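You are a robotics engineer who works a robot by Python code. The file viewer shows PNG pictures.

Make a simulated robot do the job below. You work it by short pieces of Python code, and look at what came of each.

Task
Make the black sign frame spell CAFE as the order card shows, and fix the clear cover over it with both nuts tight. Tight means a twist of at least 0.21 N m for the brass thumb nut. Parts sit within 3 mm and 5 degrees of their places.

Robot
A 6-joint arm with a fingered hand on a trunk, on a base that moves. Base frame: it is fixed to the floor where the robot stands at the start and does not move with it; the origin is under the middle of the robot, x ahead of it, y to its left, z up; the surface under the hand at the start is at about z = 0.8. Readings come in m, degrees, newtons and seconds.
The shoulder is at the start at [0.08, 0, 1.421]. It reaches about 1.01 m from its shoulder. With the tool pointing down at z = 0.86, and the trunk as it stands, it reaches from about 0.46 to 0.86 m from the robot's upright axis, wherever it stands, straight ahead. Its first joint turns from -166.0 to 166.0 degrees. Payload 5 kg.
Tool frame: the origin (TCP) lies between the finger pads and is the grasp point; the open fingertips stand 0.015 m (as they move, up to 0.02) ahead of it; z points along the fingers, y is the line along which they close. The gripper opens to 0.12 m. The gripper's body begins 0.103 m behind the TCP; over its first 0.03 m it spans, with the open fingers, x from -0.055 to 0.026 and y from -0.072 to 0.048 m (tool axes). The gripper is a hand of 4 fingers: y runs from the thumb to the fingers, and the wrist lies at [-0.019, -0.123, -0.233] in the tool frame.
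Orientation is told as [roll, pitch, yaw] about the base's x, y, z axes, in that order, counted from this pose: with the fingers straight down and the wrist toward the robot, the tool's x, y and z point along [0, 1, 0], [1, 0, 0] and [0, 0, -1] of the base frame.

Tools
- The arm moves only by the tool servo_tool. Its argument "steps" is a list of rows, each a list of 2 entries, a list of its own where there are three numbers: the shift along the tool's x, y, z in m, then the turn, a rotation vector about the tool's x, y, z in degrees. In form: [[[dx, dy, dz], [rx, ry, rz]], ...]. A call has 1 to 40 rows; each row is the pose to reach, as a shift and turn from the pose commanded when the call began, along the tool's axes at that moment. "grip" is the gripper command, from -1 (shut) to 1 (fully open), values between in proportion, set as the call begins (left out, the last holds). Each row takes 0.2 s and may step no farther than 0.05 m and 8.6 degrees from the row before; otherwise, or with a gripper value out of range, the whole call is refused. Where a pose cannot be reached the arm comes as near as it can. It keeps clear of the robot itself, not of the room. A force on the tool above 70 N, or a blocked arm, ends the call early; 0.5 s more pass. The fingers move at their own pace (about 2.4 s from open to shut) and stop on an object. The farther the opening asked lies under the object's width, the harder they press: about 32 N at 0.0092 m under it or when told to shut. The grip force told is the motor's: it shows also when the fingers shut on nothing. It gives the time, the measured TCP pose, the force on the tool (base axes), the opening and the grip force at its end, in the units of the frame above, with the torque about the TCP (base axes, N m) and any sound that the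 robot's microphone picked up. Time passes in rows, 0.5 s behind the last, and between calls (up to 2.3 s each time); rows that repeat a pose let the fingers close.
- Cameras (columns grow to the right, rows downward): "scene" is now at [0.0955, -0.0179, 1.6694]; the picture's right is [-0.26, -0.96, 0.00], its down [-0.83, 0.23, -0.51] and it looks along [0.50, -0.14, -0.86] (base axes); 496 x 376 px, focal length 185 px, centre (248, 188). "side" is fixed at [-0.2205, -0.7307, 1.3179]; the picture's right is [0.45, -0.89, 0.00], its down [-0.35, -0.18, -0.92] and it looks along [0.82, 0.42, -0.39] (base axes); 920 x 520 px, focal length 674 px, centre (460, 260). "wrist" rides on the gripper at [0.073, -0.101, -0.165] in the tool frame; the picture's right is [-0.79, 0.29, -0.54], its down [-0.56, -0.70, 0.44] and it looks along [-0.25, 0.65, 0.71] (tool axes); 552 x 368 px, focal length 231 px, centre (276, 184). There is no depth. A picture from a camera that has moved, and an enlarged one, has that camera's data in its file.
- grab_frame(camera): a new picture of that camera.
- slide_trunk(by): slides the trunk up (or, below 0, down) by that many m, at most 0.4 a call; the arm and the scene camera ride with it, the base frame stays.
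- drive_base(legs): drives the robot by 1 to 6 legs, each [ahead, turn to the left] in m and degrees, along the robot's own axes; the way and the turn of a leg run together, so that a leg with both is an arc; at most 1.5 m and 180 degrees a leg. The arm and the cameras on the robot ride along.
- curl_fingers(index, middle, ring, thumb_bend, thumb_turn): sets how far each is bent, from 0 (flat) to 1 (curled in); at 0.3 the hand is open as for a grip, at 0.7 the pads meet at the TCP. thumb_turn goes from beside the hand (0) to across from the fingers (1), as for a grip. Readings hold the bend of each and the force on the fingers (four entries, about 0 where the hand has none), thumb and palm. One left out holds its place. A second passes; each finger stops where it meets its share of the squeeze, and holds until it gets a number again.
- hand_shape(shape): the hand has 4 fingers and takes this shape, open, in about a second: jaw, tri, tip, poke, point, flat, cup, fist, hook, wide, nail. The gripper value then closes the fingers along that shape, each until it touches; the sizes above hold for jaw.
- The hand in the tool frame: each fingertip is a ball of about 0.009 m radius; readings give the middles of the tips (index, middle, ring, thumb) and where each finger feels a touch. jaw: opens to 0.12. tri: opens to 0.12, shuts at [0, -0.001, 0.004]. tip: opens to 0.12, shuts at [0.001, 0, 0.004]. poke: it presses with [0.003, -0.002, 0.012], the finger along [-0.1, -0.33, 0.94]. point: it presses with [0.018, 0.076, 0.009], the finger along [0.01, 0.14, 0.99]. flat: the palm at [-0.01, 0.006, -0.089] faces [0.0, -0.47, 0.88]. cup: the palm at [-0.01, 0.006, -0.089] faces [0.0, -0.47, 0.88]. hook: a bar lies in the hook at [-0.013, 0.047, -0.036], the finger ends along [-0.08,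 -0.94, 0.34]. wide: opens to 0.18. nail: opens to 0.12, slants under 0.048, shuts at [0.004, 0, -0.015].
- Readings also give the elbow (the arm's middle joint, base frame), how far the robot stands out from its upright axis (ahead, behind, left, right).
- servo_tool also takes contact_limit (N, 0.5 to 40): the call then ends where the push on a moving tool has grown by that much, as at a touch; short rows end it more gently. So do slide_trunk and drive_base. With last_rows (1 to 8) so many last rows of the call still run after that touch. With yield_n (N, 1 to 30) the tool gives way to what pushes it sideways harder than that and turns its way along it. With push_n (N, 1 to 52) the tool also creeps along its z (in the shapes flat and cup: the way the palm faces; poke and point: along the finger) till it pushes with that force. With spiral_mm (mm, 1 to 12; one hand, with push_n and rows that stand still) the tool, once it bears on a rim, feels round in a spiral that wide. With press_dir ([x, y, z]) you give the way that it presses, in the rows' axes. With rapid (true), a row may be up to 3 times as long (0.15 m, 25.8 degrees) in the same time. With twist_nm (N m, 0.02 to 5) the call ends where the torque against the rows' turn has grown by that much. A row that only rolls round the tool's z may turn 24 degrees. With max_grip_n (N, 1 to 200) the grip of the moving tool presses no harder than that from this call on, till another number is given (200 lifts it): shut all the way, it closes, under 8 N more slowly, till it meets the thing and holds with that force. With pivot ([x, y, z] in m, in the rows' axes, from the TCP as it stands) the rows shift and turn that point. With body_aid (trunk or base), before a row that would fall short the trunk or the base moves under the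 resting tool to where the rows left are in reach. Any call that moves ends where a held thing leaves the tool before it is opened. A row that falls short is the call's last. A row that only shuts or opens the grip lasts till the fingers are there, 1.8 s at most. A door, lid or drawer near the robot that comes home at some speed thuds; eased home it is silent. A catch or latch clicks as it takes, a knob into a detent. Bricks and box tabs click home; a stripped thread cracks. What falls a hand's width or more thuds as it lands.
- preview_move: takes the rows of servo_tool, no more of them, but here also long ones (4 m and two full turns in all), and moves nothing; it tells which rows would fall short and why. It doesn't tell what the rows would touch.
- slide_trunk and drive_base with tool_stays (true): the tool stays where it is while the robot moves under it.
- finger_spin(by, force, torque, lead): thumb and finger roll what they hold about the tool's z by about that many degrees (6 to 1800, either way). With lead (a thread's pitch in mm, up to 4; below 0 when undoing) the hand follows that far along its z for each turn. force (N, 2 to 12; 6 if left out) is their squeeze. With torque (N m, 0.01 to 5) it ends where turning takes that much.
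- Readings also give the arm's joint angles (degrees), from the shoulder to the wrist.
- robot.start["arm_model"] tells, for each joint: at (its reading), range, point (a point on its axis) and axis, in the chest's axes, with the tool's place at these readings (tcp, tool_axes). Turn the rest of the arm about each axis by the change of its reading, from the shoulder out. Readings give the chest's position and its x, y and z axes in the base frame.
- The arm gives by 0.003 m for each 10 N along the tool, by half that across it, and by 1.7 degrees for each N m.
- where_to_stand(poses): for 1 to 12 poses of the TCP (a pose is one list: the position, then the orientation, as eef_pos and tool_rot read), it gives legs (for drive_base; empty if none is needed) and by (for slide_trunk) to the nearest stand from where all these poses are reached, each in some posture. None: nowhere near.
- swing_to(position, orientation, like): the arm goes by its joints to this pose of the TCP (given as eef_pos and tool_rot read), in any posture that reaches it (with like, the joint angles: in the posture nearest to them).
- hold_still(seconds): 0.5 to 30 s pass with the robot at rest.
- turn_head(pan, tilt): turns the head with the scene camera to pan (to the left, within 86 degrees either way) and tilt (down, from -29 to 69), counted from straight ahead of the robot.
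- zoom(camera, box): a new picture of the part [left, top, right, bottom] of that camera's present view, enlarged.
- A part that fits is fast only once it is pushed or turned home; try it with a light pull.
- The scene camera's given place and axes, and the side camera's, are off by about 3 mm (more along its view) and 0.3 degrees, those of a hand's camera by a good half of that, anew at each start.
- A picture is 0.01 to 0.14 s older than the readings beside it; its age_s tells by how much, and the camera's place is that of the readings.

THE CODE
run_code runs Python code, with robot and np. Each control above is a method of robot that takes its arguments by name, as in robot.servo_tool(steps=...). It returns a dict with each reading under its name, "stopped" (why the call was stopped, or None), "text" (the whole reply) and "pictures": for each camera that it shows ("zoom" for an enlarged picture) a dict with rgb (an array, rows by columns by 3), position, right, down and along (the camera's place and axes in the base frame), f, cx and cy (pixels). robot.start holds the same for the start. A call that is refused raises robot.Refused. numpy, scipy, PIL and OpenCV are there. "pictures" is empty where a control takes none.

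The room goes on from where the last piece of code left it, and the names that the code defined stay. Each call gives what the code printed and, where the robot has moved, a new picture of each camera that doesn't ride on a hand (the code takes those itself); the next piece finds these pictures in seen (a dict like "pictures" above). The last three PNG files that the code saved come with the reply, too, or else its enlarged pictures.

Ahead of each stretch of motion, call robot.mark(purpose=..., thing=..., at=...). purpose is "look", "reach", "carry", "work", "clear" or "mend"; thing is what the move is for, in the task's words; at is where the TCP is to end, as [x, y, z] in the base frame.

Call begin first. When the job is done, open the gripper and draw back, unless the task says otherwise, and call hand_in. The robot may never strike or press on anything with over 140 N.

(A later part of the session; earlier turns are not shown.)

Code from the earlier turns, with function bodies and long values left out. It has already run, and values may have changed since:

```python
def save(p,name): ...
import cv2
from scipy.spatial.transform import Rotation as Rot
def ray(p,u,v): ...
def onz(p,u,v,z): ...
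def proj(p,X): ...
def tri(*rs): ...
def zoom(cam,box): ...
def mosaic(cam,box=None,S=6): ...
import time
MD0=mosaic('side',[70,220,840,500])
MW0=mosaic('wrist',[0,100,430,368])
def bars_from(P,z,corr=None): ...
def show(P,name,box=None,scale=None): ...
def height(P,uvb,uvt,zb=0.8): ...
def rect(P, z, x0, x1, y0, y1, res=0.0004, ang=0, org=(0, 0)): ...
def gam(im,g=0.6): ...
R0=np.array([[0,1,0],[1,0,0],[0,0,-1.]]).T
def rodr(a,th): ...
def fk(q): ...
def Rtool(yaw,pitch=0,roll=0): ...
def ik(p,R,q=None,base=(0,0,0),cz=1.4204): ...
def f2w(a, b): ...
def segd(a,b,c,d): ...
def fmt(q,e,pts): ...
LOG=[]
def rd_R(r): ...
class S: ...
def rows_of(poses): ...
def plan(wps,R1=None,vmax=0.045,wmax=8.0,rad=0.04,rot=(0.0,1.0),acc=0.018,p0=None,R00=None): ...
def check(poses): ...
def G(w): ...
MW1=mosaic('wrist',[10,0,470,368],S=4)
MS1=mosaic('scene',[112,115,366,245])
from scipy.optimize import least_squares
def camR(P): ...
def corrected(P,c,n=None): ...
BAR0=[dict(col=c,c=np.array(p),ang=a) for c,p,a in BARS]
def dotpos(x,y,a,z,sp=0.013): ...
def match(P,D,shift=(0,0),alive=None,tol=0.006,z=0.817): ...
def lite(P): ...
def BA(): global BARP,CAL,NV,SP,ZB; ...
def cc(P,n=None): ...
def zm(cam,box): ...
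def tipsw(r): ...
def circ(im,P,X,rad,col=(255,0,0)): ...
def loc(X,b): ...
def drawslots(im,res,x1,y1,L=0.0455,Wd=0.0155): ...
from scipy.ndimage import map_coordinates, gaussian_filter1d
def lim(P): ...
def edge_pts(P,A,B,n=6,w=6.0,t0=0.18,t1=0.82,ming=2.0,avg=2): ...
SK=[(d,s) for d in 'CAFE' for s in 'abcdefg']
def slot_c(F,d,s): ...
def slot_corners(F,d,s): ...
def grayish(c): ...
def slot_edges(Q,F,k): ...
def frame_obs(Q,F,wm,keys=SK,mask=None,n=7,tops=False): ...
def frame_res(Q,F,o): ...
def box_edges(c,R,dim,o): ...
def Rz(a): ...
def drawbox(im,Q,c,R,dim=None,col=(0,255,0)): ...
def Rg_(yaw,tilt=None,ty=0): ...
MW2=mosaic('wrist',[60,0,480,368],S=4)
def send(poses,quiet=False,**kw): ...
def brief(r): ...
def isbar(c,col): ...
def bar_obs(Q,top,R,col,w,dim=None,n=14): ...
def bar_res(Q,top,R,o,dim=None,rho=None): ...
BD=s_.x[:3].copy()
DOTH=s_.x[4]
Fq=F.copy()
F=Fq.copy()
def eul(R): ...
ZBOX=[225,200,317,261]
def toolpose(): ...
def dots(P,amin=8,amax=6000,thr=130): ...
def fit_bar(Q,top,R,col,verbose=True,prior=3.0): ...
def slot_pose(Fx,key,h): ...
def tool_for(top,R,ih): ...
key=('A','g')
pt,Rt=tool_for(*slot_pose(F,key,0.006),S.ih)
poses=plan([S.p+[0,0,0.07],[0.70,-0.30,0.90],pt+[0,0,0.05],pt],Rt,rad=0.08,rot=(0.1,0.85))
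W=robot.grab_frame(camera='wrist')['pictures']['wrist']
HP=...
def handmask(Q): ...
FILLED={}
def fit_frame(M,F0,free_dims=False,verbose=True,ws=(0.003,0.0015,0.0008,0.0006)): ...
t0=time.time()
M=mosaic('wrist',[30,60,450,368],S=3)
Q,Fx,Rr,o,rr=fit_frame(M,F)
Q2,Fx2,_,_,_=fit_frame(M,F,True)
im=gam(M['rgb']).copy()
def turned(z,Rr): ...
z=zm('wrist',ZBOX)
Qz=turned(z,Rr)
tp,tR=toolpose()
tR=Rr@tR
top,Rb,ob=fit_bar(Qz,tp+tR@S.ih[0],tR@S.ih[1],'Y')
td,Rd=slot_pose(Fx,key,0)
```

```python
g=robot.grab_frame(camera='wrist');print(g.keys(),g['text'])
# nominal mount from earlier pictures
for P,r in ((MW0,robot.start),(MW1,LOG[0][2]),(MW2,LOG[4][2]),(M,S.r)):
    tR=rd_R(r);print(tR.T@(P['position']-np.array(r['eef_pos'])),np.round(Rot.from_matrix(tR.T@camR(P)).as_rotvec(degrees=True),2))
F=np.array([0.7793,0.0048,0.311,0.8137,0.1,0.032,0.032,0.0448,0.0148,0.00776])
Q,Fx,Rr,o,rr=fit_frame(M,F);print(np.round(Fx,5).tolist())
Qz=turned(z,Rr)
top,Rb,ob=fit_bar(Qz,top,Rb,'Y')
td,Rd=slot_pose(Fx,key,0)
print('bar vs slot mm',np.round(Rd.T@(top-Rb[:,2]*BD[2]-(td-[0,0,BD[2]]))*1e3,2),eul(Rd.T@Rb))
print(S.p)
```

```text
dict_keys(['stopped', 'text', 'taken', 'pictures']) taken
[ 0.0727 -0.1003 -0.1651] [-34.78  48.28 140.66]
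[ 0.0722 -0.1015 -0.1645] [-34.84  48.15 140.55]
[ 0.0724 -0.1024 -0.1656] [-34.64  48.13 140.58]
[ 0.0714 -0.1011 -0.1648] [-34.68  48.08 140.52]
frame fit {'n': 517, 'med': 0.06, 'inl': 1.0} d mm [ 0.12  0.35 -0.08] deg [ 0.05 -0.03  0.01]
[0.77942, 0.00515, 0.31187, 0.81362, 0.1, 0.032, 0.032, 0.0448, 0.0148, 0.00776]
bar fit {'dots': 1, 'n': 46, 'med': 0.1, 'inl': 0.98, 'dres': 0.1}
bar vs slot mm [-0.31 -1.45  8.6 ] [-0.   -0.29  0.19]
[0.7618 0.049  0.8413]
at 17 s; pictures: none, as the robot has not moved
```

```python
PM=np.array([0.0725,-0.1012,-0.165]);RM=Rot.from_rotvec([-34.74,48.16,140.58],degrees=True).as_matrix()
def pic_tool(P):
    tR=camR(P)@RM.T;return np.array(P['position'])-tR@PM,tR
F=Fx.copy();F[2]=0.3112
def measure(key,col,box=[100,100,400,368],img=None,ws=(0.003,0.0015,0.0008,0.0006)):
    M=mosaic('wrist',box,S=3);z=zm('wrist',ZBOX)
    Q,Fx,Rr,o,rr=fit_frame(M,F,ws=ws);Qz=turned(z,Rr)
    tp,tR=pic_tool(z);piv=np.array(S.r['eef_pos']);tp=piv+Rr@(tp-piv);tR=Rr@tR
    top,Rb,ob=fit_bar(Qz,tp+tR@S.ih[0],tR@S.ih[1],col)
    S.ih=(tR.T@(top-tp),tR.T@Rb)
    td,Rd=slot_pose(Fx,key,0);e=Rd.T@(top-Rb[:,2]*BD[2]-(td-[0,0,BD[2]]))
    S.m=dict(Fx=Fx,tp=tp,tR=tR,top=top,Rb=Rb,e=e,p=S.p.copy(),R=S.R.copy(),z=z,Qz=Qz,M=M)
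    print('in hand',np.round(S.ih[0]*1e3,2),eul(R0@S.ih[1]),'| bar vs slot mm',np.round(e*1e3,2),eul(Rd.T@Rb),'| true-cmd',np.round((tp-(Fx[[0,1,3]]-F[[0,1,3]])-S.p)*1e3,2))
    if img:
        im=gam(z['rgb'],0.75).copy();drawbox(im,Qz,top-Rb[:,2]*BD[2]/2,Rb)
        C=proj(Qz,slot_corners(Fx,*key));cv2.polylines(im,[np.round((C-0.5)*16).astype(np.int32)],True,(255,0,255),1,cv2.LINE_AA,4)
        show(im,img,scale=1.5)
    return e
def cmd_for(key,h,bias=(0,0)):
    m=S.m;td,Rd=slot_pose(m['Fx'],key,h);pt,Rt=tool_for(td+Rd@[bias[0],bias[1],0],Rd,S.ih)
    return m['p']+pt-m['tp'],Rt@m['tR'].T@m['R']
measure(key,'Y')
p1,R1=cmd_for(key,0.004);p2,R2=cmd_for(key,0.001)
r=send([(p1,R1),(p2,R2)])
measure(key,'Y',img='a.png')
```

```text
frame fit {'n': 448, 'med': 0.05, 'inl': 1.0} d mm [ 0.   -0.   -0.01] deg [ 0.04 -0.03  0.01]
bar fit {'dots': 1, 'n': 52, 'med': 0.11, 'inl': 0.98, 'dres': 0.13}
in hand [0.48 0.82 2.27] [0.22 2.63 1.95] | bar vs slot mm [-0.39 -1.39  8.75] [-0.02 -0.38  0.16] | true-cmd [ 1.49  1.5  -0.28]
t 17.8 pos [0.7619, 0.0504, 0.8336] rot [-0.3, -2.7, 15.7] F [0.3, 0.0, -0.6] w 0.0104 gf 4.4 ff [3.9, 0.0, 0.0, 0.0, 3.8, 0.0] err [ 0.1 -0.1  0. ] cz 1.3506 [[0.002, 0.0082, 0.0044], None, None, [0.0012, -0.0045, 0.0041]] 
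frame fit {'n': 440, 'med': 0.06, 'inl': 1.0} d mm [ 0.15 -0.66  1.17] deg [-0.01  0.03  0.13]
bar fit {'dots': 1, 'n': 48, 'med': 0.11, 'inl': 0.91, 'dres': 0.48}
in hand [0.7  0.67 2.21] [-0.55  2.23  1.39] | bar vs slot mm [-0.45 -0.51  1.2 ] [-0.9  -0.36 -0.77] | true-cmd [ 1.3   0.95 -0.13]
at 18 s; pictures: scene, side, a.png
```

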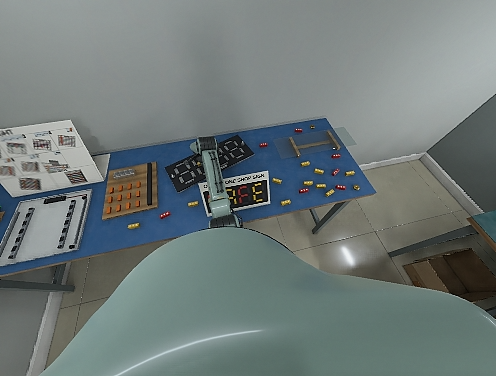

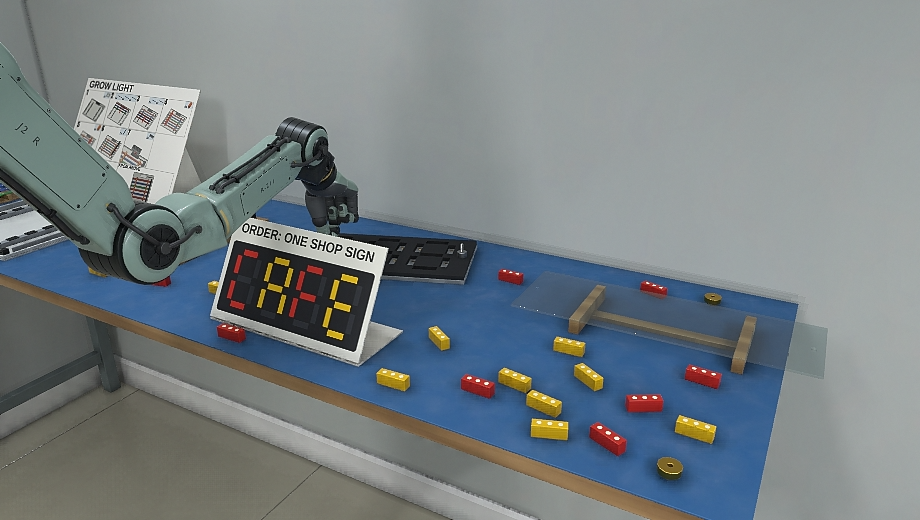

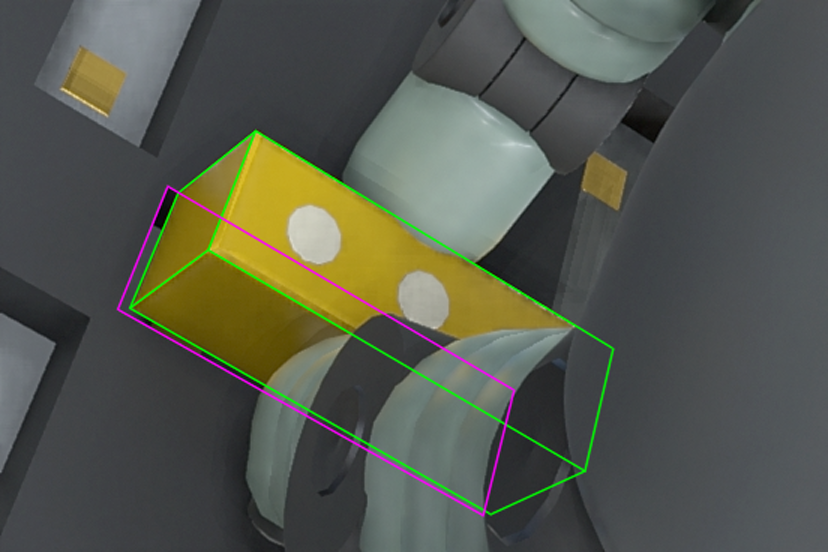

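```python
DR=0.00290
def whitish(c): return c.min()>110 and c.max()-c.min()<60 and c[0]>c[1]-8
def prof_edge(Q,c,nn,w,avg=1):
    im=lim(Q);ss=np.arange(-w-3,w+3.01,0.5);d=np.array([nn[1],-nn[0]])
    g=c[None,None]+ss[:,None,None]*nn+np.arange(-avg,avg+1)[None,:,None]*d-0.5
    if g.min()<1 or g[...,0].max()>im.shape[1]-2 or g[...,1].max()>im.shape[0]-2: return None
    pr=np.stack([map_coordinates(im[...,k],[g[...,1],g[...,0]],order=1).mean(1) for k in range(3)],1)
    gr=np.linalg.norm(gaussian_filter1d(pr,1.6,axis=0,order=1),axis=1);i=gr[6:-6].argmax()+6
    if gr[i]<gr[i-1] or gr[i]<gr[i+1]: return None
    off=0.5*(gr[i-1]-gr[i+1])/(gr[i-1]-2*gr[i]+gr[i+1]-1e-9)
    return c+(ss[i]+0.5*off)*nn,pr[i-6],pr[i+6]
def dot_obs(Q,top,R,col,w):
    o=[]
    for k in (-1,0,1):
        for a in np.linspace(0,2*np.pi,36,endpoint=False):
            e=np.array([np.cos(a),np.sin(a),0]);X=top+R@([0,k*SP,DOTH]+DR*e);c=proj(Q,X)
            tn=proj(Q,X+R@np.array([-e[1],e[0],0])*1e-4)-c;tn/=np.linalg.norm(tn);nn=np.array([tn[1],-tn[0]])
            if nn@(c-proj(Q,top+R@[0,k*SP,DOTH]))<0: nn=-nn
            m=prof_edge(Q,c,nn,w)
            if m is not None and whitish(m[1]) and isbar(m[2],col): o.append(np.r_[k,e[:2],m[0],nn])
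    return np.array(o).reshape(-1,7)
def dot_res(Q,top,R,o,dr=None,dh=None):
    dr=DR if dr is None else dr;dh=DOTH if dh is None else dh
    X=top+np.stack([o[:,1]*dr,o[:,0]*SP+o[:,2]*dr,np.full(len(o),dh)],1)@R.T
    return ((proj(Q,X)-o[:,3:5])*o[:,5:7]).sum(1)
# calibrate on the resting bar seen from the same side (MW2 and MW1)
SP=0.013
for Q,i in ((cc(MW2,NV[5]),11),(cc(MW2,NV[5]),12),(cc(MW1,NV[3]),13),(cc(MW1,NV[3]),9)):
    top=np.r_[BARP[i][:2],ZB-DOTH];R=Rz(BARP[i][2]);od=dot_obs(Q,top,R,BAR0[i]['col'],4);ob=bar_obs(Q,top,R,BAR0[i]['col'],3)
    s_=least_squares(lambda x:dot_res(Q,top,R,od,x[0],x[1]),[DR,DOTH],x_scale=1e-3,loss='cauchy',f_scale=0.3)
    rr=bar_res(Q,top,R,ob)*np.linalg.norm(top-Q['position'])/Q['f']*1e3;keyv=[tuple(np.where(abs(m[:3])>0.999,m[:3],0).astype(int)) for m in ob]
    print(i,len(od),np.round(s_.x*1e3,3),{tuple(map(int,k)):round(float(np.median([x for x,kk in zip(rr,keyv) if kk==k])),2) for k in set(keyv)})
show(S.m['z'],'a.png',box=[70,70,400,280],scale=4)
```

```text
11 108 [2.957 0.451] {(1, 0, 1): -0.02, (0, 1, -1): 0.03, (1, 1, 0): -0.1, (-1, 0, -1): 0.02}
12 108 [2.92  0.524] {(0, -1, -1): 0.01, (1, 0, 1): -0.04, (-1, 0, -1): 0.03, (-1, 1, 0): -0.07, (1, -1, 0): 0.0, (0, 1, 1): -0.01}
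13 108 [ 2.897 -0.395] {(1, 0, 1): -0.25, (-1, 0, 1): 0.08, (0, -1, 1): -0.05, (0, 1, 1): 0.08}
9 108 [2.971 0.405] {(1, 0, 1): -0.1, (1, 1, 0): -0.06, (0, -1, 1): 0.03, (-1, 0, -1): 0.03, (-1, -1, 0): -0.02, (0, 1, -1): 0.05}
at 18 s; pictures: a.png
```

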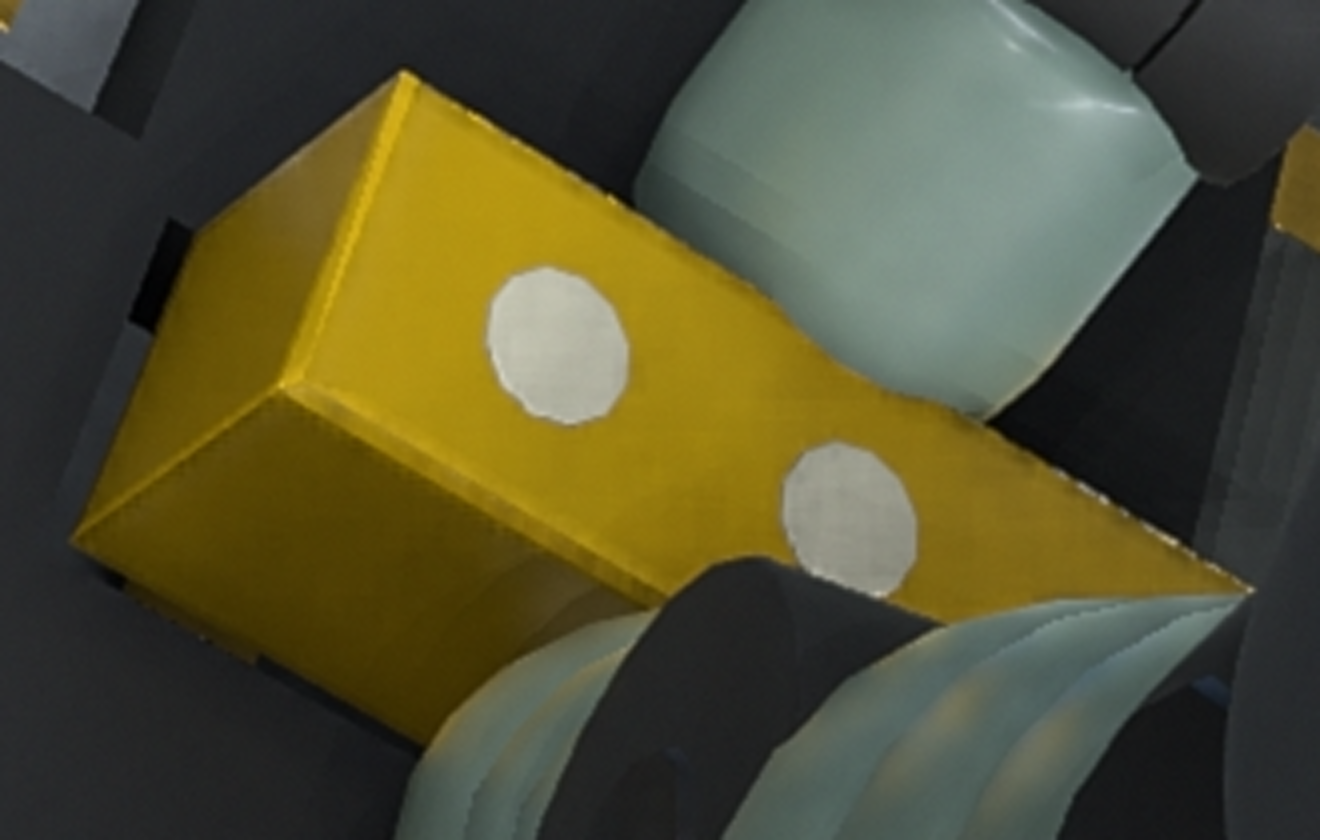

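```python
DR=0.002955;DH=0.00045
EOFF={(1,0,1):-0.02,(0,1,-1):0.03,(1,1,0):-0.1,(-1,0,-1):0.02}
def fit_bar(Q,top,R,col,verbose=True,prior=(1.5,1.5,3.0)):
    lim(Q);D=[d for d in dots(Q,amin=60,amax=9000) if d[2]==col]
    def dp(top,R): return np.array([top+R@[0,k*SP,DH] for k in (-1,0,1)])
    U=proj(Q,dp(top,R));ob=[];dist=np.linalg.norm(top-Q['position']);px=Q['f']/dist/1000
    for d in D:
        e=np.linalg.norm(U-d[:2],axis=1)
        if e.min()<5.5*px: ob.append((e.argmin(),d[0],d[1]))
    if not ob: raise RuntimeError('no dots seen')
    ob=np.array(ob);Ri=R.copy();ti=top.copy()
    def pose(x): return ti+x[:3],Ri@Rot.from_rotvec(x[3:]).as_matrix()
    x=np.zeros(6);o=od=None
    for it,w in enumerate((0,1.6*px,0.8*px,max(0.4*px,2.5),max(0.4*px,2.5))):
        if it:
            o=bar_obs(Q,*pose(x),col,w,n=20);od=dot_obs(Q,*pose(x),col,w)
            off=np.array([EOFF.get(tuple(map(int,np.where(abs(m[:3])>0.999,m[:3],0))),0) for m in o])*px
        def rs(x):
            t,Rr=pose(x)
            a=[(proj(Q,dp(t,Rr)[ob[:,0].astype(int)])-ob[:,1:]).ravel()] if not it else [dot_res(Q,t,Rr,od,DR,DH),bar_res(Q,t,Rr,o)-off]
            return np.concatenate(a+[x[:3]/0.004*0.3,x[3:]/np.radians(prior)*(0.4 if it else 3)])
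        s_=least_squares(rs,x,x_scale=[1e-3]*3+[0.02]*3,loss='cauchy' if it>1 else 'soft_l1',f_scale=0.5 if it>1 else 3);x=s_.x
    sd=0.25*np.sqrt(np.diag(np.linalg.inv(s_.jac.T@s_.jac)))
    q=dict(nd=len(od),ne=len(o),med=round(float(np.median(abs(s_.fun))),2),inl=round(float(np.mean(abs(s_.fun)<0.6)),2))
    if verbose: print('bar fit',q,'sd',np.round(sd[:3]*1e3,2),np.round(np.degrees(sd[3:]),2))
    S.bq=q
    return (*pose(x),o)
for zz in (z,S.m['z']):
    tp,tR=pic_tool(zz);top,Rb,o=fit_bar(cc(zz),tp+tR@S.ih[0],tR@S.ih[1],'Y');print(np.round(tR.T@(top-tp)*1e3,2),eul(R0@tR.T@Rb))
measure(key,'Y')
```

```text
bar fit {'nd': 64, 'ne': 78, 'med': 0.13, 'inl': 0.99} sd [0.07 0.01 0.09] [0.06 0.08 0.06]
[0.18 1.26 2.99] [0.55 2.98 2.23]
bar fit {'nd': 63, 'ne': 76, 'med': 0.17, 'inl': 0.95} sd [0.08 0.02 0.1 ] [0.07 0.08 0.06]
[0.33 1.21 3.03] [-0.13  2.74  1.71]
frame fit {'n': 441, 'med': 0.06, 'inl': 1.0} d mm [ 0.15 -0.66  1.16] deg [-0.01  0.03  0.13]
bar fit {'nd': 63, 'ne': 78, 'med': 0.16, 'inl': 0.95} sd [0.08 0.02 0.1 ] [0.07 0.08 0.06]
in hand [0.33 1.21 3.03] [-0.13  2.75  1.71] | bar vs slot mm [-0.03 -0.78  0.4 ] [-0.5   0.17 -0.45] | true-cmd [ 1.3   0.95 -0.13]
at 18 s; pictures: 211_zoom.png, 212_zoom.png, 213_zoom.png
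```

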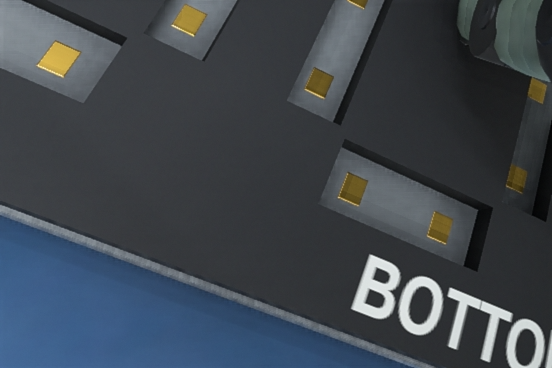

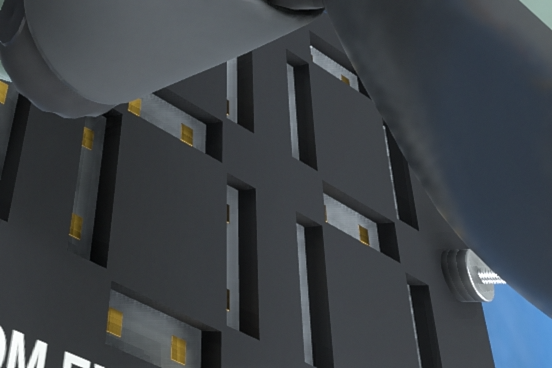

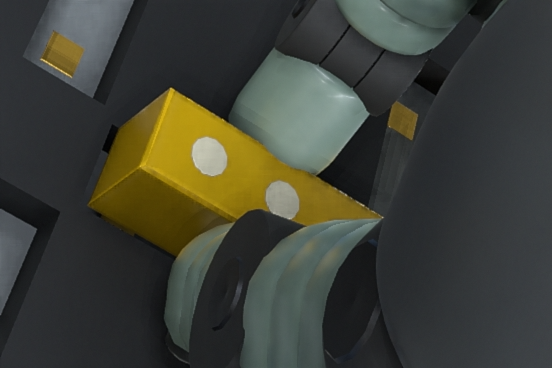

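```python
Rd=Rz(F[2]);d=Rd@[0.00024,0.00068,0]
Rn=Rz(np.radians(0.3))@S.R
p0=S.p+d
poses=[(p0,Rn)]+[(p0-[0,0,0.001*k],Rn) for k in (1,2,3,4,5)]
r=send(poses,contact_limit=2.0);print(r['text'])
measure(key,'Y',img='a.png')
```

```text
STOP: stopped in row 5: the force on the tool changed by as much as was asked; the commanded pose now lies on the row's line, as far along as the tool got
t 19.2 pos [0.7622, 0.0508, 0.831] rot [-0.2, -2.5, 16.2] F [0.3, 0.4, -0.7] w 0.0104 gf 4.2 ff [3.8, 0.0, 0.0, 0.1, 4.4, 0.0] err [ 0.4 -0.4  0. ] cz 1.3505 [[0.0022, 0.0097, 0.0048], None, None, [0.0006, -0.0069, 0.0056]] 
time_s: 19.2
eef_pos: [0.7622, 0.0508, 0.831]
tool_rot: [-0.2, -2.5, 16.2]
force: [0.3, 0.4, -0.7]
torque: [-0.02, -0.01, -0.02]
gripper_width: 0.0104
grip_force: 4.2
shape: tip
bend: [0.65, 0.98, 0.99, 0.68, 1.0]
finger forces: [3.8, 0.0, 0.0, 0.1, 4.4, 0.0]
fingertips: [[0.0015, 0.0148, 0.0051], [-0.0111, -0.0043, -0.0644], [-0.0327, -0.008, -0.0731], [0.0005, -0.0139, 0.0047]]
touch: [[0.0022, 0.0097, 0.0048], -, -, [0.0006, -0.0069, 0.0056]]
joint angles: [0.4, 27.4, 0.0, 78.1, 11.2, -67.4, -17.3]
elbow: [0.3061, -0.0003, 1.0084]
joints allow a turn about the tool's z of: [110.0, -70.0]
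trunk travel left (down, up): [-0.63, 0.21]
robot x, y, heading: [-0.0013, -0.0019, -0.1]
stands out: [0.814, 0.296, 0.338, 0.338]
chest position: [-0.0003, 0.0004, 1.3505]
chest axes: [[1.0, 0.0, 0.0], [0.0, 1.0, 0.0], [0.0, 0.0, 1.0]]
head pan, tilt: [-15.3, 59.1]
stopped in row 5: the force on the tool changed by as much as was asked; the commanded pose now lies on the row's line, as far along as the tool got
frame fit {'n': 431, 'med': 0.06, 'inl': 1.0} d mm [ 0.57 -0.35  0.47] deg [0.02 0.08 0.09]
bar fit {'nd': 63, 'ne': 59, 'med': 0.16, 'inl': 0.95} sd [0.08 0.02 0.1 ] [0.09 0.08 0.07]
in hand [0.11 1.49 3.45] [0.16 2.49 1.59] | bar vs slot mm [ 0.57 -0.13 -1.62] [-0.18 -0.07 -0.08] | true-cmd [1.25 1.04 0.83]
at 19 s; pictures: scene, side, a.png
```

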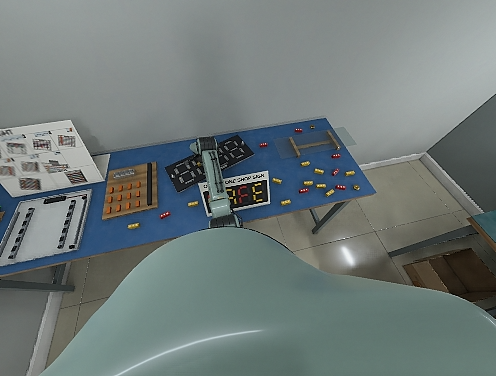

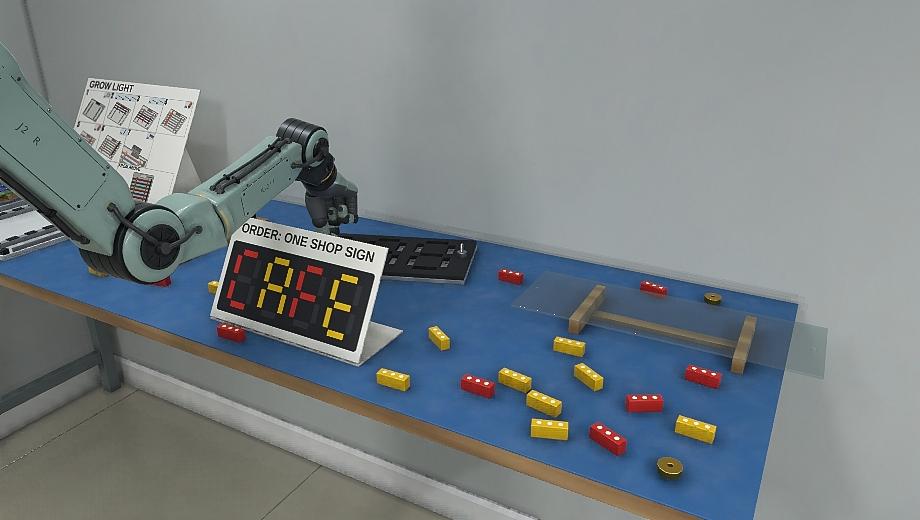

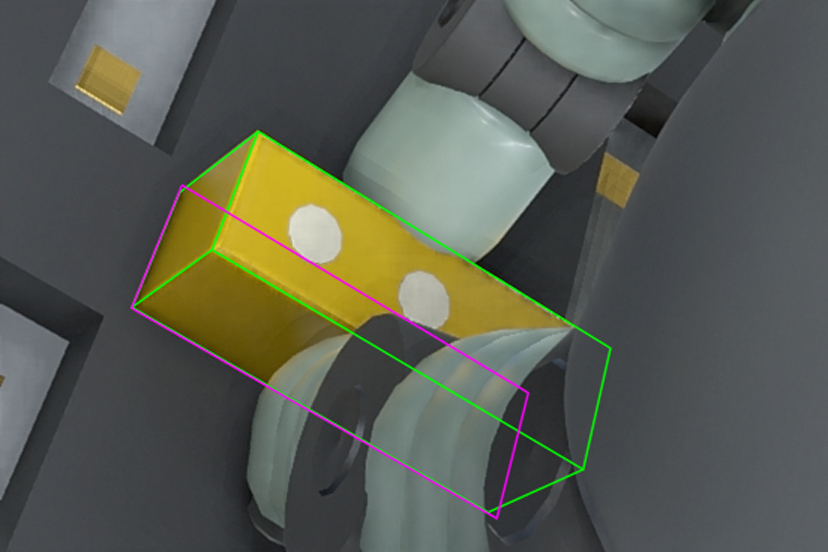

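```python
r=send([(S.p,S.R)],grip=G(0.024));print(r['text'])
def seated(key,col,img=None,box=[100,100,400,368],h0=None):
    M=mosaic('wrist',box,S=3);z=zm('wrist',ZBOX)
    Q,Fx,Rr,o,rr=fit_frame(M,F,verbose=False);Qz=turned(z,Rr)
    td,Rd=slot_pose(Fx,key,-F[9] if h0 is None else h0)
    if img:
        im=gam(z['rgb'],0.75).copy();drawbox(im,Qz,td-Rd[:,2]*BD[2]/2,Rd);show(im,img,scale=1.5)
    return Qz,Fx,td,Rd
Qz,Fx,td,Rd=seated(key,'Y','a.png')
```

```text
t 20.7 pos [0.7623, 0.0508, 0.8312] rot [-0.2, -2.5, 16.2] F [0.24, -0.18, 1.12] w 0.026 gf 0.0 ff [0.0, 0.0, 0.0, 0.1, 0.9, 0.0] err [ 0.5 -0.4  0.2] cz 1.3506 [None, None, None, [0.0047, -0.0284, 0.0151]] 
time_s: 20.7
eef_pos: [0.7623, 0.0508, 0.8312]
tool_rot: [-0.2, -2.5, 16.2]
force: [-0.2, -0.6, 1.2]
mean force: [0.24, -0.18, 1.12]
torque: [0.0, 0.06, 0.0]
gripper_width: 0.026
grip_force: 0.0
shape: tip
bend: [0.6, 0.94, 0.95, 0.6, 1.0]
finger forces: [0.0, 0.0, 0.0, 0.1, 0.9, 0.0]
fingertips: [[0.0013, 0.0219, 0.0047], [-0.011, -0.006, -0.0583], [-0.0334, -0.0083, -0.0673], [0.0, -0.0244, 0.0035]]
touch: [-, -, -, [0.0047, -0.0284, 0.0151]]
joint angles: [0.4, 27.4, 0.0, 78.1, 11.2, -67.4, -17.3]
elbow: [0.3061, -0.0003, 1.0084]
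joints allow a turn about the tool's z of: [110.0, -70.0]
trunk travel left (down, up): [-0.63, 0.21]
robot x, y, heading: [-0.0013, -0.0019, -0.1]
stands out: [0.814, 0.296, 0.338, 0.338]
chest position: [-0.0003, 0.0004, 1.3506]
chest axes: [[1.0, 0.0, 0.0], [0.0, 1.0, 0.0], [0.0, 0.0, 1.0]]
head pan, tilt: [-15.3, 59.1]
at 21 s; pictures: scene, side, a.png
```

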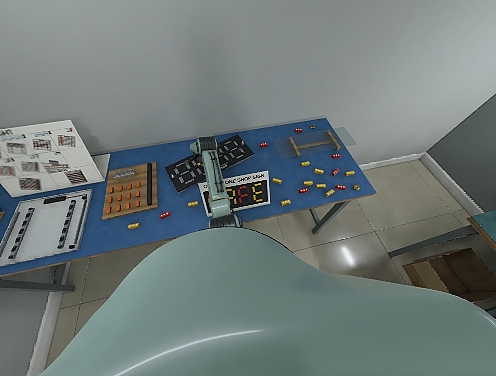

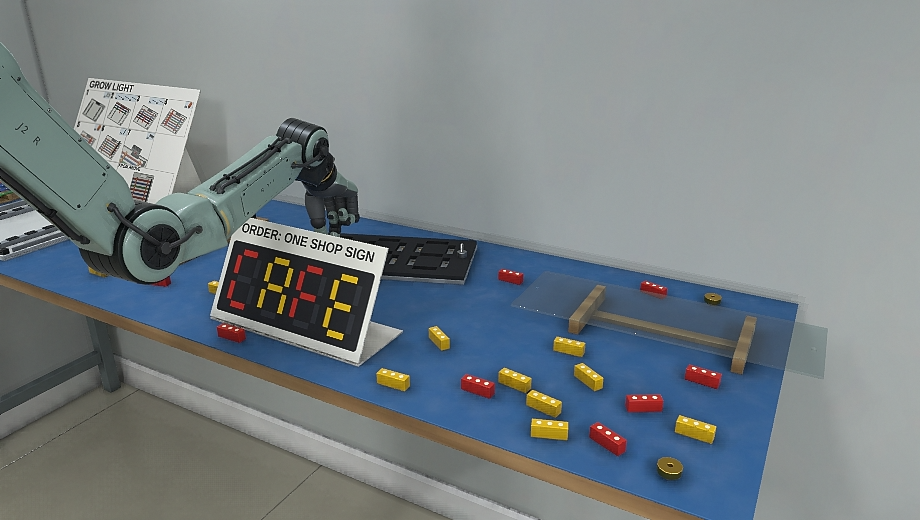

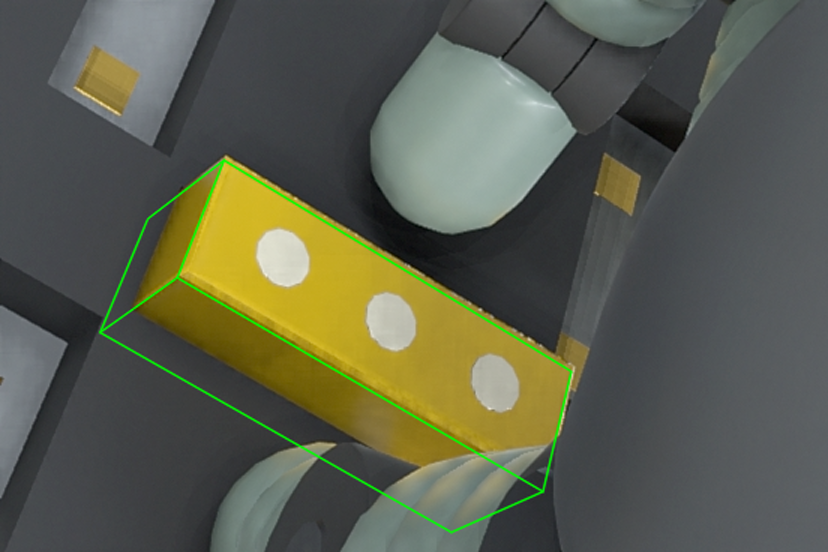

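```python
FILLED[('A','g')]='Y';USED={11}
QS1=cc(MS1,NV[4]);QD0=cc(MD0,NV[1])
def crop(P,c,h=40,s=6):
    x,y=int(c[0]),int(c[1]);im=cv2.resize(P['rgb'][y-h:y+h,x-h:x+h],None,fx=s/2,fy=s/2,interpolation=cv2.INTER_CUBIC)
    cv2.drawMarker(im,(int((c[0]-x+h)*s/2),int((c[1]-y+h)*s/2)),(255,0,255),cv2.MARKER_CROSS,20,1);return im
CARD=np.array([[0.4635,0.0708,0.803],[0.4485,-0.2275,0.803],[0.536,-0.232,0.950],[0.550,0.067,0.950]])
show(np.vstack([np.hstack([crop(Q,proj(Q,c)) for c in CARD]) for Q in (QS1,QD0)]),'a.png')
print(proj(QS1,CARD),proj(QD0,CARD))
save(zoom('scene',[175,120,258,183]),'b.png')
```

```text
Traceback (most recent call last):
  File "code35", line 7, in <module>
    show(np.vstack([np.hstack([crop(Q,proj(Q,c)) for c in CARD]) for Q in (QS1,QD0)]),'a.png')
                               ~~~~^^^^^^^^^^^^^
  File "code35", line 4, in crop
    x,y=int(c[0]),int(c[1]);im=cv2.resize(P['rgb'][y-h:y+h,x-h:x+h],None,fx=s/2,fy=s/2,interpolation=cv2.INTER_CUBIC)
                               ~~~~~~~~~~^^^^^^^^^^^^^^^^^^^^^^^^^^^^^^^^^^^^^^^^^^^^^^^^^^^^^^^^^^^^^^^^^^^^^^^^^^^^
cv2.error: OpenCV(4.12.0) /io/opencv/modules/imgproc/src/resize.cpp:4208: error: (-215:Assertion failed) !ssize.empty() in function 'resize'
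at 21 s; pictures: none, as the robot has not moved
```

```python
def crop(P,c,h=40,s=3):
    Mx=np.array([[s,0,s*(h-c[0]+0.5)-0.5],[0,s,s*(h-c[1]+0.5)-0.5]]);im=cv2.warpAffine(P['rgb'],Mx,(2*h*s,2*h*s),flags=cv2.INTER_CUBIC)
    cv2.drawMarker(im,(h*s,h*s),(255,0,255),cv2.MARKER_CROSS,20,1);return im
MD3=cc(mosaic('side',[195,200,410,380]),NV[1])
show(np.vstack([np.hstack([crop(Q,proj(Q,c)) for c in CARD]) for Q in (QS1,MD3)]),'a.png')
save(zoom('scene',[175,120,258,183]),'b.png')
```

```text
at 21 s; pictures: a.png, b.png
```

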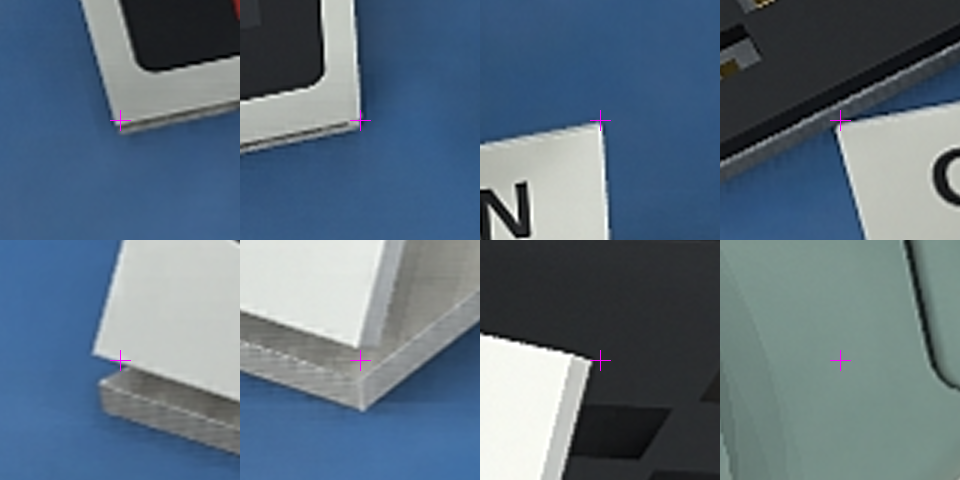

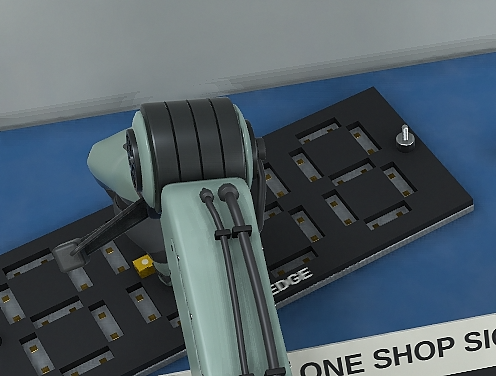

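```python
CARD[0]+=[-0.001,0.0015,0.001];CARD[3]+=[-0.001,0.001,0];CARD[1]+=[0,0,0.001]
uu,vv=np.meshgrid(np.linspace(0,1,40),np.linspace(0,1,24));uu=uu.ravel()[:,None];vv=vv.ravel()[:,None]
CP=(CARD[0]*(1-uu)+CARD[1]*uu)*(1-vv)+(CARD[3]*(1-uu)+CARD[2]*uu)*vv
HB={'tips':([-0.012,-0.034,-0.015],[0.013,0.034,0.0155]),'mid':([-0.014,-0.05,-0.04],[0.018,0.05,-0.015]),'upper':([-0.016,-0.06,-0.103],[0.024,0.062,-0.04]),'curled':([-0.06,-0.02,-0.103],[-0.005,0.062,-0.033]),'body':([-0.06,-0.08,-0.155],[0.029,0.05,-0.103])}
HS={'cam':([0.076,-0.107,-0.172],0.022),'fl1':([-0.019,-0.07,-0.163],0.045),'fl2':([-0.019,-0.095,-0.195],0.05),'wr':([-0.019,-0.123,-0.233],0.06)}
def clear(p,R,pts=None):
    X=((CP if pts is None else pts)-p)@R;d={}
    for k,(a,b) in HB.items(): d[k]=np.linalg.norm(np.maximum(0,np.maximum(np.array(a)-X,X-np.array(b))),axis=1).min()
    for k,(c,r_) in HS.items(): d[k]=np.linalg.norm(X-c,axis=1).min()-r_
    return d
def check(poses,need=0.012):
    q=np.array(S.r['joint angles'],float);cz=S.r['chest position'][2];worst=0;cl=9;j6=0;j4=999;hc=(9,'');dq=0
    for p,R in poses:
        qn,e,pts=ik(p,R,q,base=S.base,cz=cz);dq=max(dq,abs(qn-q).max());q=qn;worst=max(worst,e);cl=min(cl,segd(pts[2],pts[4],CARD[2],CARD[3]));j6=min(j6,q[5]);j4=min(j4,q[3])
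        d=clear(p,R);k=min(d,key=d.get);hc=min(hc,(d[k],k))
    print('rows',len(poses),'ik %.4f forearm-card %.3f hand-card %.3f %s j6min %d j4min %d dq %d'%(worst,cl,hc[0],hc[1],j6,j4,dq))
    return worst<1e-3 and hc[0]>need and cl>0.075
S.off=np.array([0.0008,0.0007,0.0])
def grasp_pose(top,ang,ty=0,tilt=-0.5,along=0,tz=0.0020):
    Rg=Rg_(np.degrees(ang)-1.8,tilt,ty)
    pinch=top+Rz(ang)@[0,along,-0.002]          # the point of the bar between the pads
    return pinch-Rg@np.array([0.0005,0.0010,tz+0.002]),Rg
def look_bar(i,img=None):
    z=zm('wrist',ZBOX);Q=cc(z);tp,tR=pic_tool(z)
    top,Rb,o=fit_bar(Q,np.r_[BARP[i][:2],ZB-DOTH],Rz(BARP[i][2]),BAR0[i]['col'],prior=(0.03,0.03,3))
    ang=np.arctan2(Rb[1,0],Rb[0,0]);pg,Rg=grasp_pose(top,ang,**S.gk)
    d=pg-tp;S.g=dict(d=d,dyaw=ang-BARP[i][2],top=top,Rb=Rb)
    print('to grasp pose mm',np.round(d*1e3,2),'dyaw',round(np.degrees(ang-BARP[i][2]),2),'true-cmd',np.round((tp-(top-np.r_[BARP[i][:2],ZB-DOTH])-S.p)*1e3,2))
    if img:
        im=z['rgb'].copy();drawbox(im,Q,top-Rb[:,2]*BD[2]/2,Rb);show(im,img,scale=1.5)
    return d
def reach(i,via=(),up=0.06,down=0.06,w=0.026,go=True,rot=(0.12,0.8),need=0.012,rad=0.07,purpose='reach',**gk):
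    S.gk=gk;pg,Rg=grasp_pose(np.r_[BARP[i][:2],ZB-DOTH],BARP[i][2],**gk);pg=pg-S.off
    poses=plan([S.p+[0,0,up]]+list(via)+[pg+[0,0,down],pg+[0,0,0.0045]],Rg,rad=rad,rot=rot)+[(pg,Rg)]
    ok=check(poses,need)
    if not go or not ok: print(np.array([p for p,R in poses]));assert not go;return poses
    robot.mark(purpose=purpose,thing={'Y':'yellow','R':'red'}[BAR0[i]['col']]+' bar',at=list(map(float,pg)))
    r=send(poses,grip=G(w));assert not r['stopped']
    S.i=i
poses=reach(19,via=[[0.68,-0.30,0.91]],go=False)
```

```text
rows 19 ik 0.0000 forearm-card 0.105 hand-card 0.082 upper j6min -86 j4min 80 dq 4
[[ 0.7618  0.0511  0.8481]
 [ 0.7586  0.0373  0.8782]
 [ 0.7496 -0.0013  0.8931]
 [ 0.7399 -0.043   0.8961]
 [ 0.7302 -0.0847  0.8984]
 [ 0.7205 -0.1264  0.9006]
 [ 0.7107 -0.1681  0.9029]
 [ 0.701  -0.2098  0.9051]
 [ 0.6903 -0.2513  0.9071]
 [ 0.6727 -0.2903  0.9069]
 [ 0.6471 -0.3244  0.9039]
 [ 0.6155 -0.3529  0.8986]
 [ 0.5827 -0.3798  0.8927]
 [ 0.5499 -0.4068  0.8867]
 [ 0.5196 -0.4316  0.8746]
 [ 0.5032 -0.445   0.8531]
 [ 0.5006 -0.4472  0.8329]
 [ 0.5006 -0.4472  0.8227]
 [ 0.5006 -0.4472  0.8182]]
at 21 s; pictures: none, as the robot has not moved
```

```python
reach(19,via=[[0.68,-0.30,0.91]],along=-0.001)
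look_bar(19,'a.png')
```

```text
rows 19 ik 0.0000 forearm-card 0.105 hand-card 0.082 upper j6min -86 j4min 80 dq 4
t 24.9 pos [0.5007, -0.4482, 0.8194] rot [0.0, -0.6, -11.8] F [-1.0, -0.6, -0.4] w 0.0249 gf 0.0 ff [0.1, 0.0, 0.0, 0.0, 0.0, 0.0] err [ 0.3 -0.   1.2] cz 1.3506  
bar fit {'nd': 108, 'ne': 100, 'med': 0.13, 'inl': 0.99} sd [0.03 0.03 0.05] [0.03 0.02 0.03]
to grasp pose mm [ 1.09  0.55 -1.15] dyaw -0.03 true-cmd [-0.29  0.15  1.15]
at 25 s; pictures: scene, side, a.png
```

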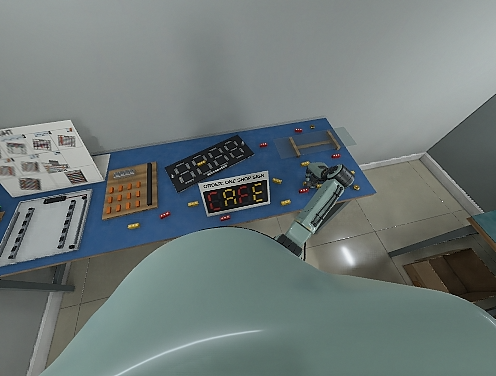

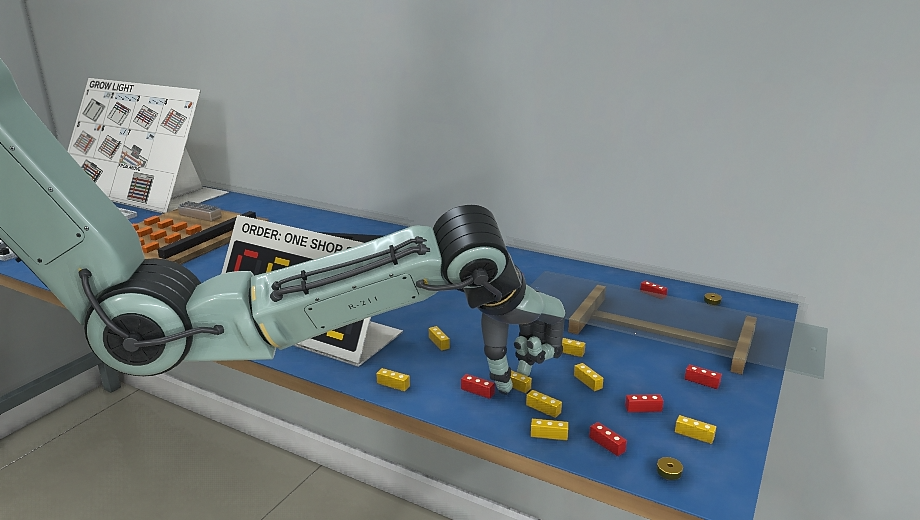

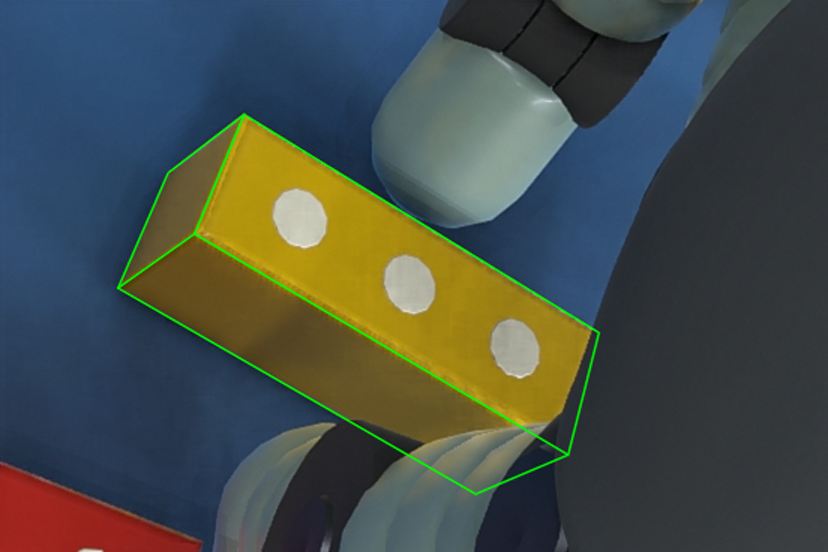

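```python
def grasp(img=None,force=4):
    d=S.g['d'];Rn=Rz(S.g['dyaw'])@S.R if abs(S.g['dyaw'])>np.radians(0.5) else S.R
    poses=[(S.p+d,Rn)]*4 if np.linalg.norm(d)>0.0004 else [(S.p,S.R)]
    r=send(poses,grip=-1,max_grip_n=force)
    if r['grip_force']<0.6*force and r['gripper_width']>0.013: r=send([(S.p,S.R)],grip=-1,max_grip_n=force)
    assert 0.008<r['gripper_width']<0.016,'no hold'
    col=BAR0[S.i]['col'];z=zm('wrist',ZBOX);Q=cc(z);tp,tR=pic_tool(z)
    top,Rb,o=fit_bar(Q,np.r_[BARP[S.i][:2],ZB-DOTH],Rz(BARP[S.i][2]),col,prior=(0.05,1.5,3))
    S.ih=(tR.T@(top-tp),tR.T@Rb);S.ih0=S.ih;S.col=col;USED.add(S.i)
    print('in hand',np.round(S.ih[0]*1e3,2),eul(R0@S.ih[1]),'world',top,eul(Rb),'bar yaw',round(np.degrees(BARP[S.i][2]),1))
    if img:
        im=z['rgb'].copy();drawbox(im,Q,top-Rb[:,2]*BD[2]/2,Rb);show(im,img,scale=1.5)
grasp('a.png')
```

```text
t 26.2 pos [0.5016, -0.447, 0.8175] rot [0.0, -0.7, -11.8] F [0.0, 0.13, 0.05] w 0.0102 gf 4.0 ff [4.6, 0.0, 0.0, 0.0, 4.5, 0.1] err [0.1 0.6 0.5] cz 1.3505 [[0.0027, 0.007, 0.0049], None, None, [0.0009, -0.0085, 0.0026]] 
bar fit {'nd': 83, 'ne': 72, 'med': 0.16, 'inl': 0.95} sd [0.04 0.04 0.08] [0.07 0.06 0.05]
in hand [ 1.56 -1.45  1.15] [ 0.69 -0.72  3.38] world [ 0.5004 -0.4469  0.8182] [ 0.52 -1.34 -8.44] bar yaw -10.3
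at 26 s; pictures: scene, side, a.png
```

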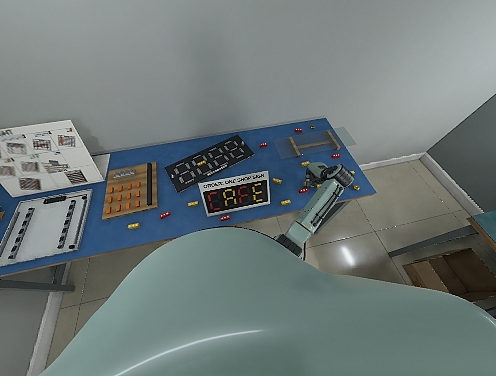

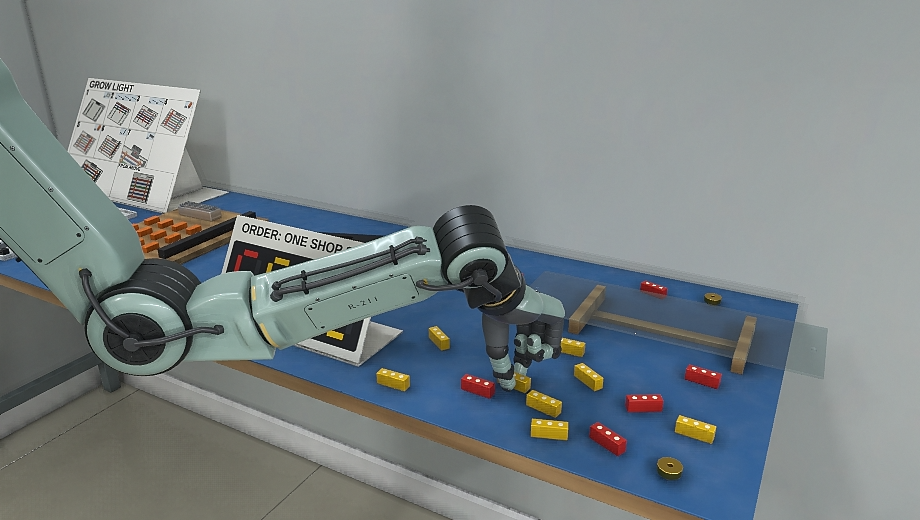

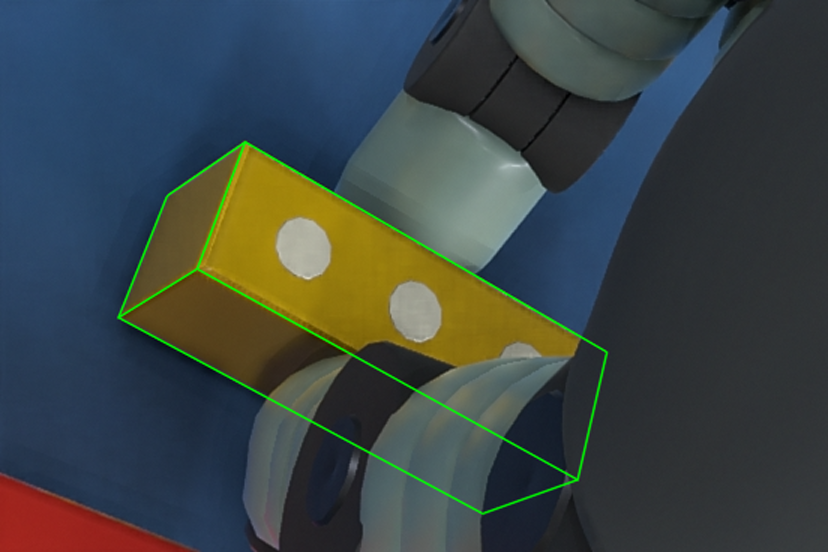

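```python
S.offF=np.array([0.0012,0.0010,0.0008])
def carry(key,via=(),up=0.07,down=0.055,h=0.004,rot=(0.12,0.85),need=0.012,rad=0.07,go=True):
    pt,Rt=tool_for(*slot_pose(F,key,h),S.ih);pt=pt-S.offF
    up=np.array([0,0,up]) if np.isscalar(up) else np.array(up)
    poses=plan([S.p+up]+list(via)+[pt+[0,0,down],pt+[0,0,0.0045]],Rt,rad=rad,rot=rot)+[(pt,Rt)]
    ok=check(poses,need)
    if not go or not ok: print(np.array([p for p,R in poses]));assert not go;return poses
    robot.mark(purpose='carry',thing={'Y':'yellow','R':'red'}[S.col]+' bar',at=list(map(float,pt-[0,0,h+0.002])))
    r=send(poses);assert not r['stopped'] and r['gripper_width']>0.007
    S.key=key
print(S.r['fingertips'])
carry(('E','e'),via=[[0.68,-0.31,0.90]])
measure(S.key,'Y',img='a.png')
ZP=zm('side',[340,150,494,290]);show(ZP,'b.png')
```

```text
[[0.0017, 0.0128, 0.0045], [-0.0111, -0.0043, -0.0604], [-0.0328, -0.0082, -0.0702], [0.0006, -0.0155, 0.0034]]
rows 15 ik 0.0000 forearm-card 0.131 hand-card 0.082 body j6min -91 j4min 47 dq 12
t 29.6 pos [0.782, -0.1189, 0.8359] rot [-0.7, 0.8, -75.2] F [-0.3, 0.1, -0.1] w 0.0096 gf 4.1 ff [4.7, 0.0, 0.1, 0.0, 4.9, 0.0] err [-0.8  0.9  1.5] cz 1.3506 [[0.0015, 0.0056, 0.0045], None, None, [0.001, -0.0082, 0.0033]] 
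frame fit {'n': 245, 'med': 0.08, 'inl': 1.0} d mm [-0.92  0.29 -0.02] deg [-0.07 -0.03 -0.09]
bar fit {'nd': 84, 'ne': 88, 'med': 0.22, 'inl': 0.81} sd [0.02 0.06 0.09] [0.07 0.08 0.05]
in hand [ 1.55 -1.12  1.83] [1.18 0.98 4.27] | bar vs slot mm [-0.18 -0.12  3.37] [0.42 1.72 1.17] | true-cmd [0.87 0.93 0.85]
at 30 s; pictures: scene, side, a.png, b.png
```

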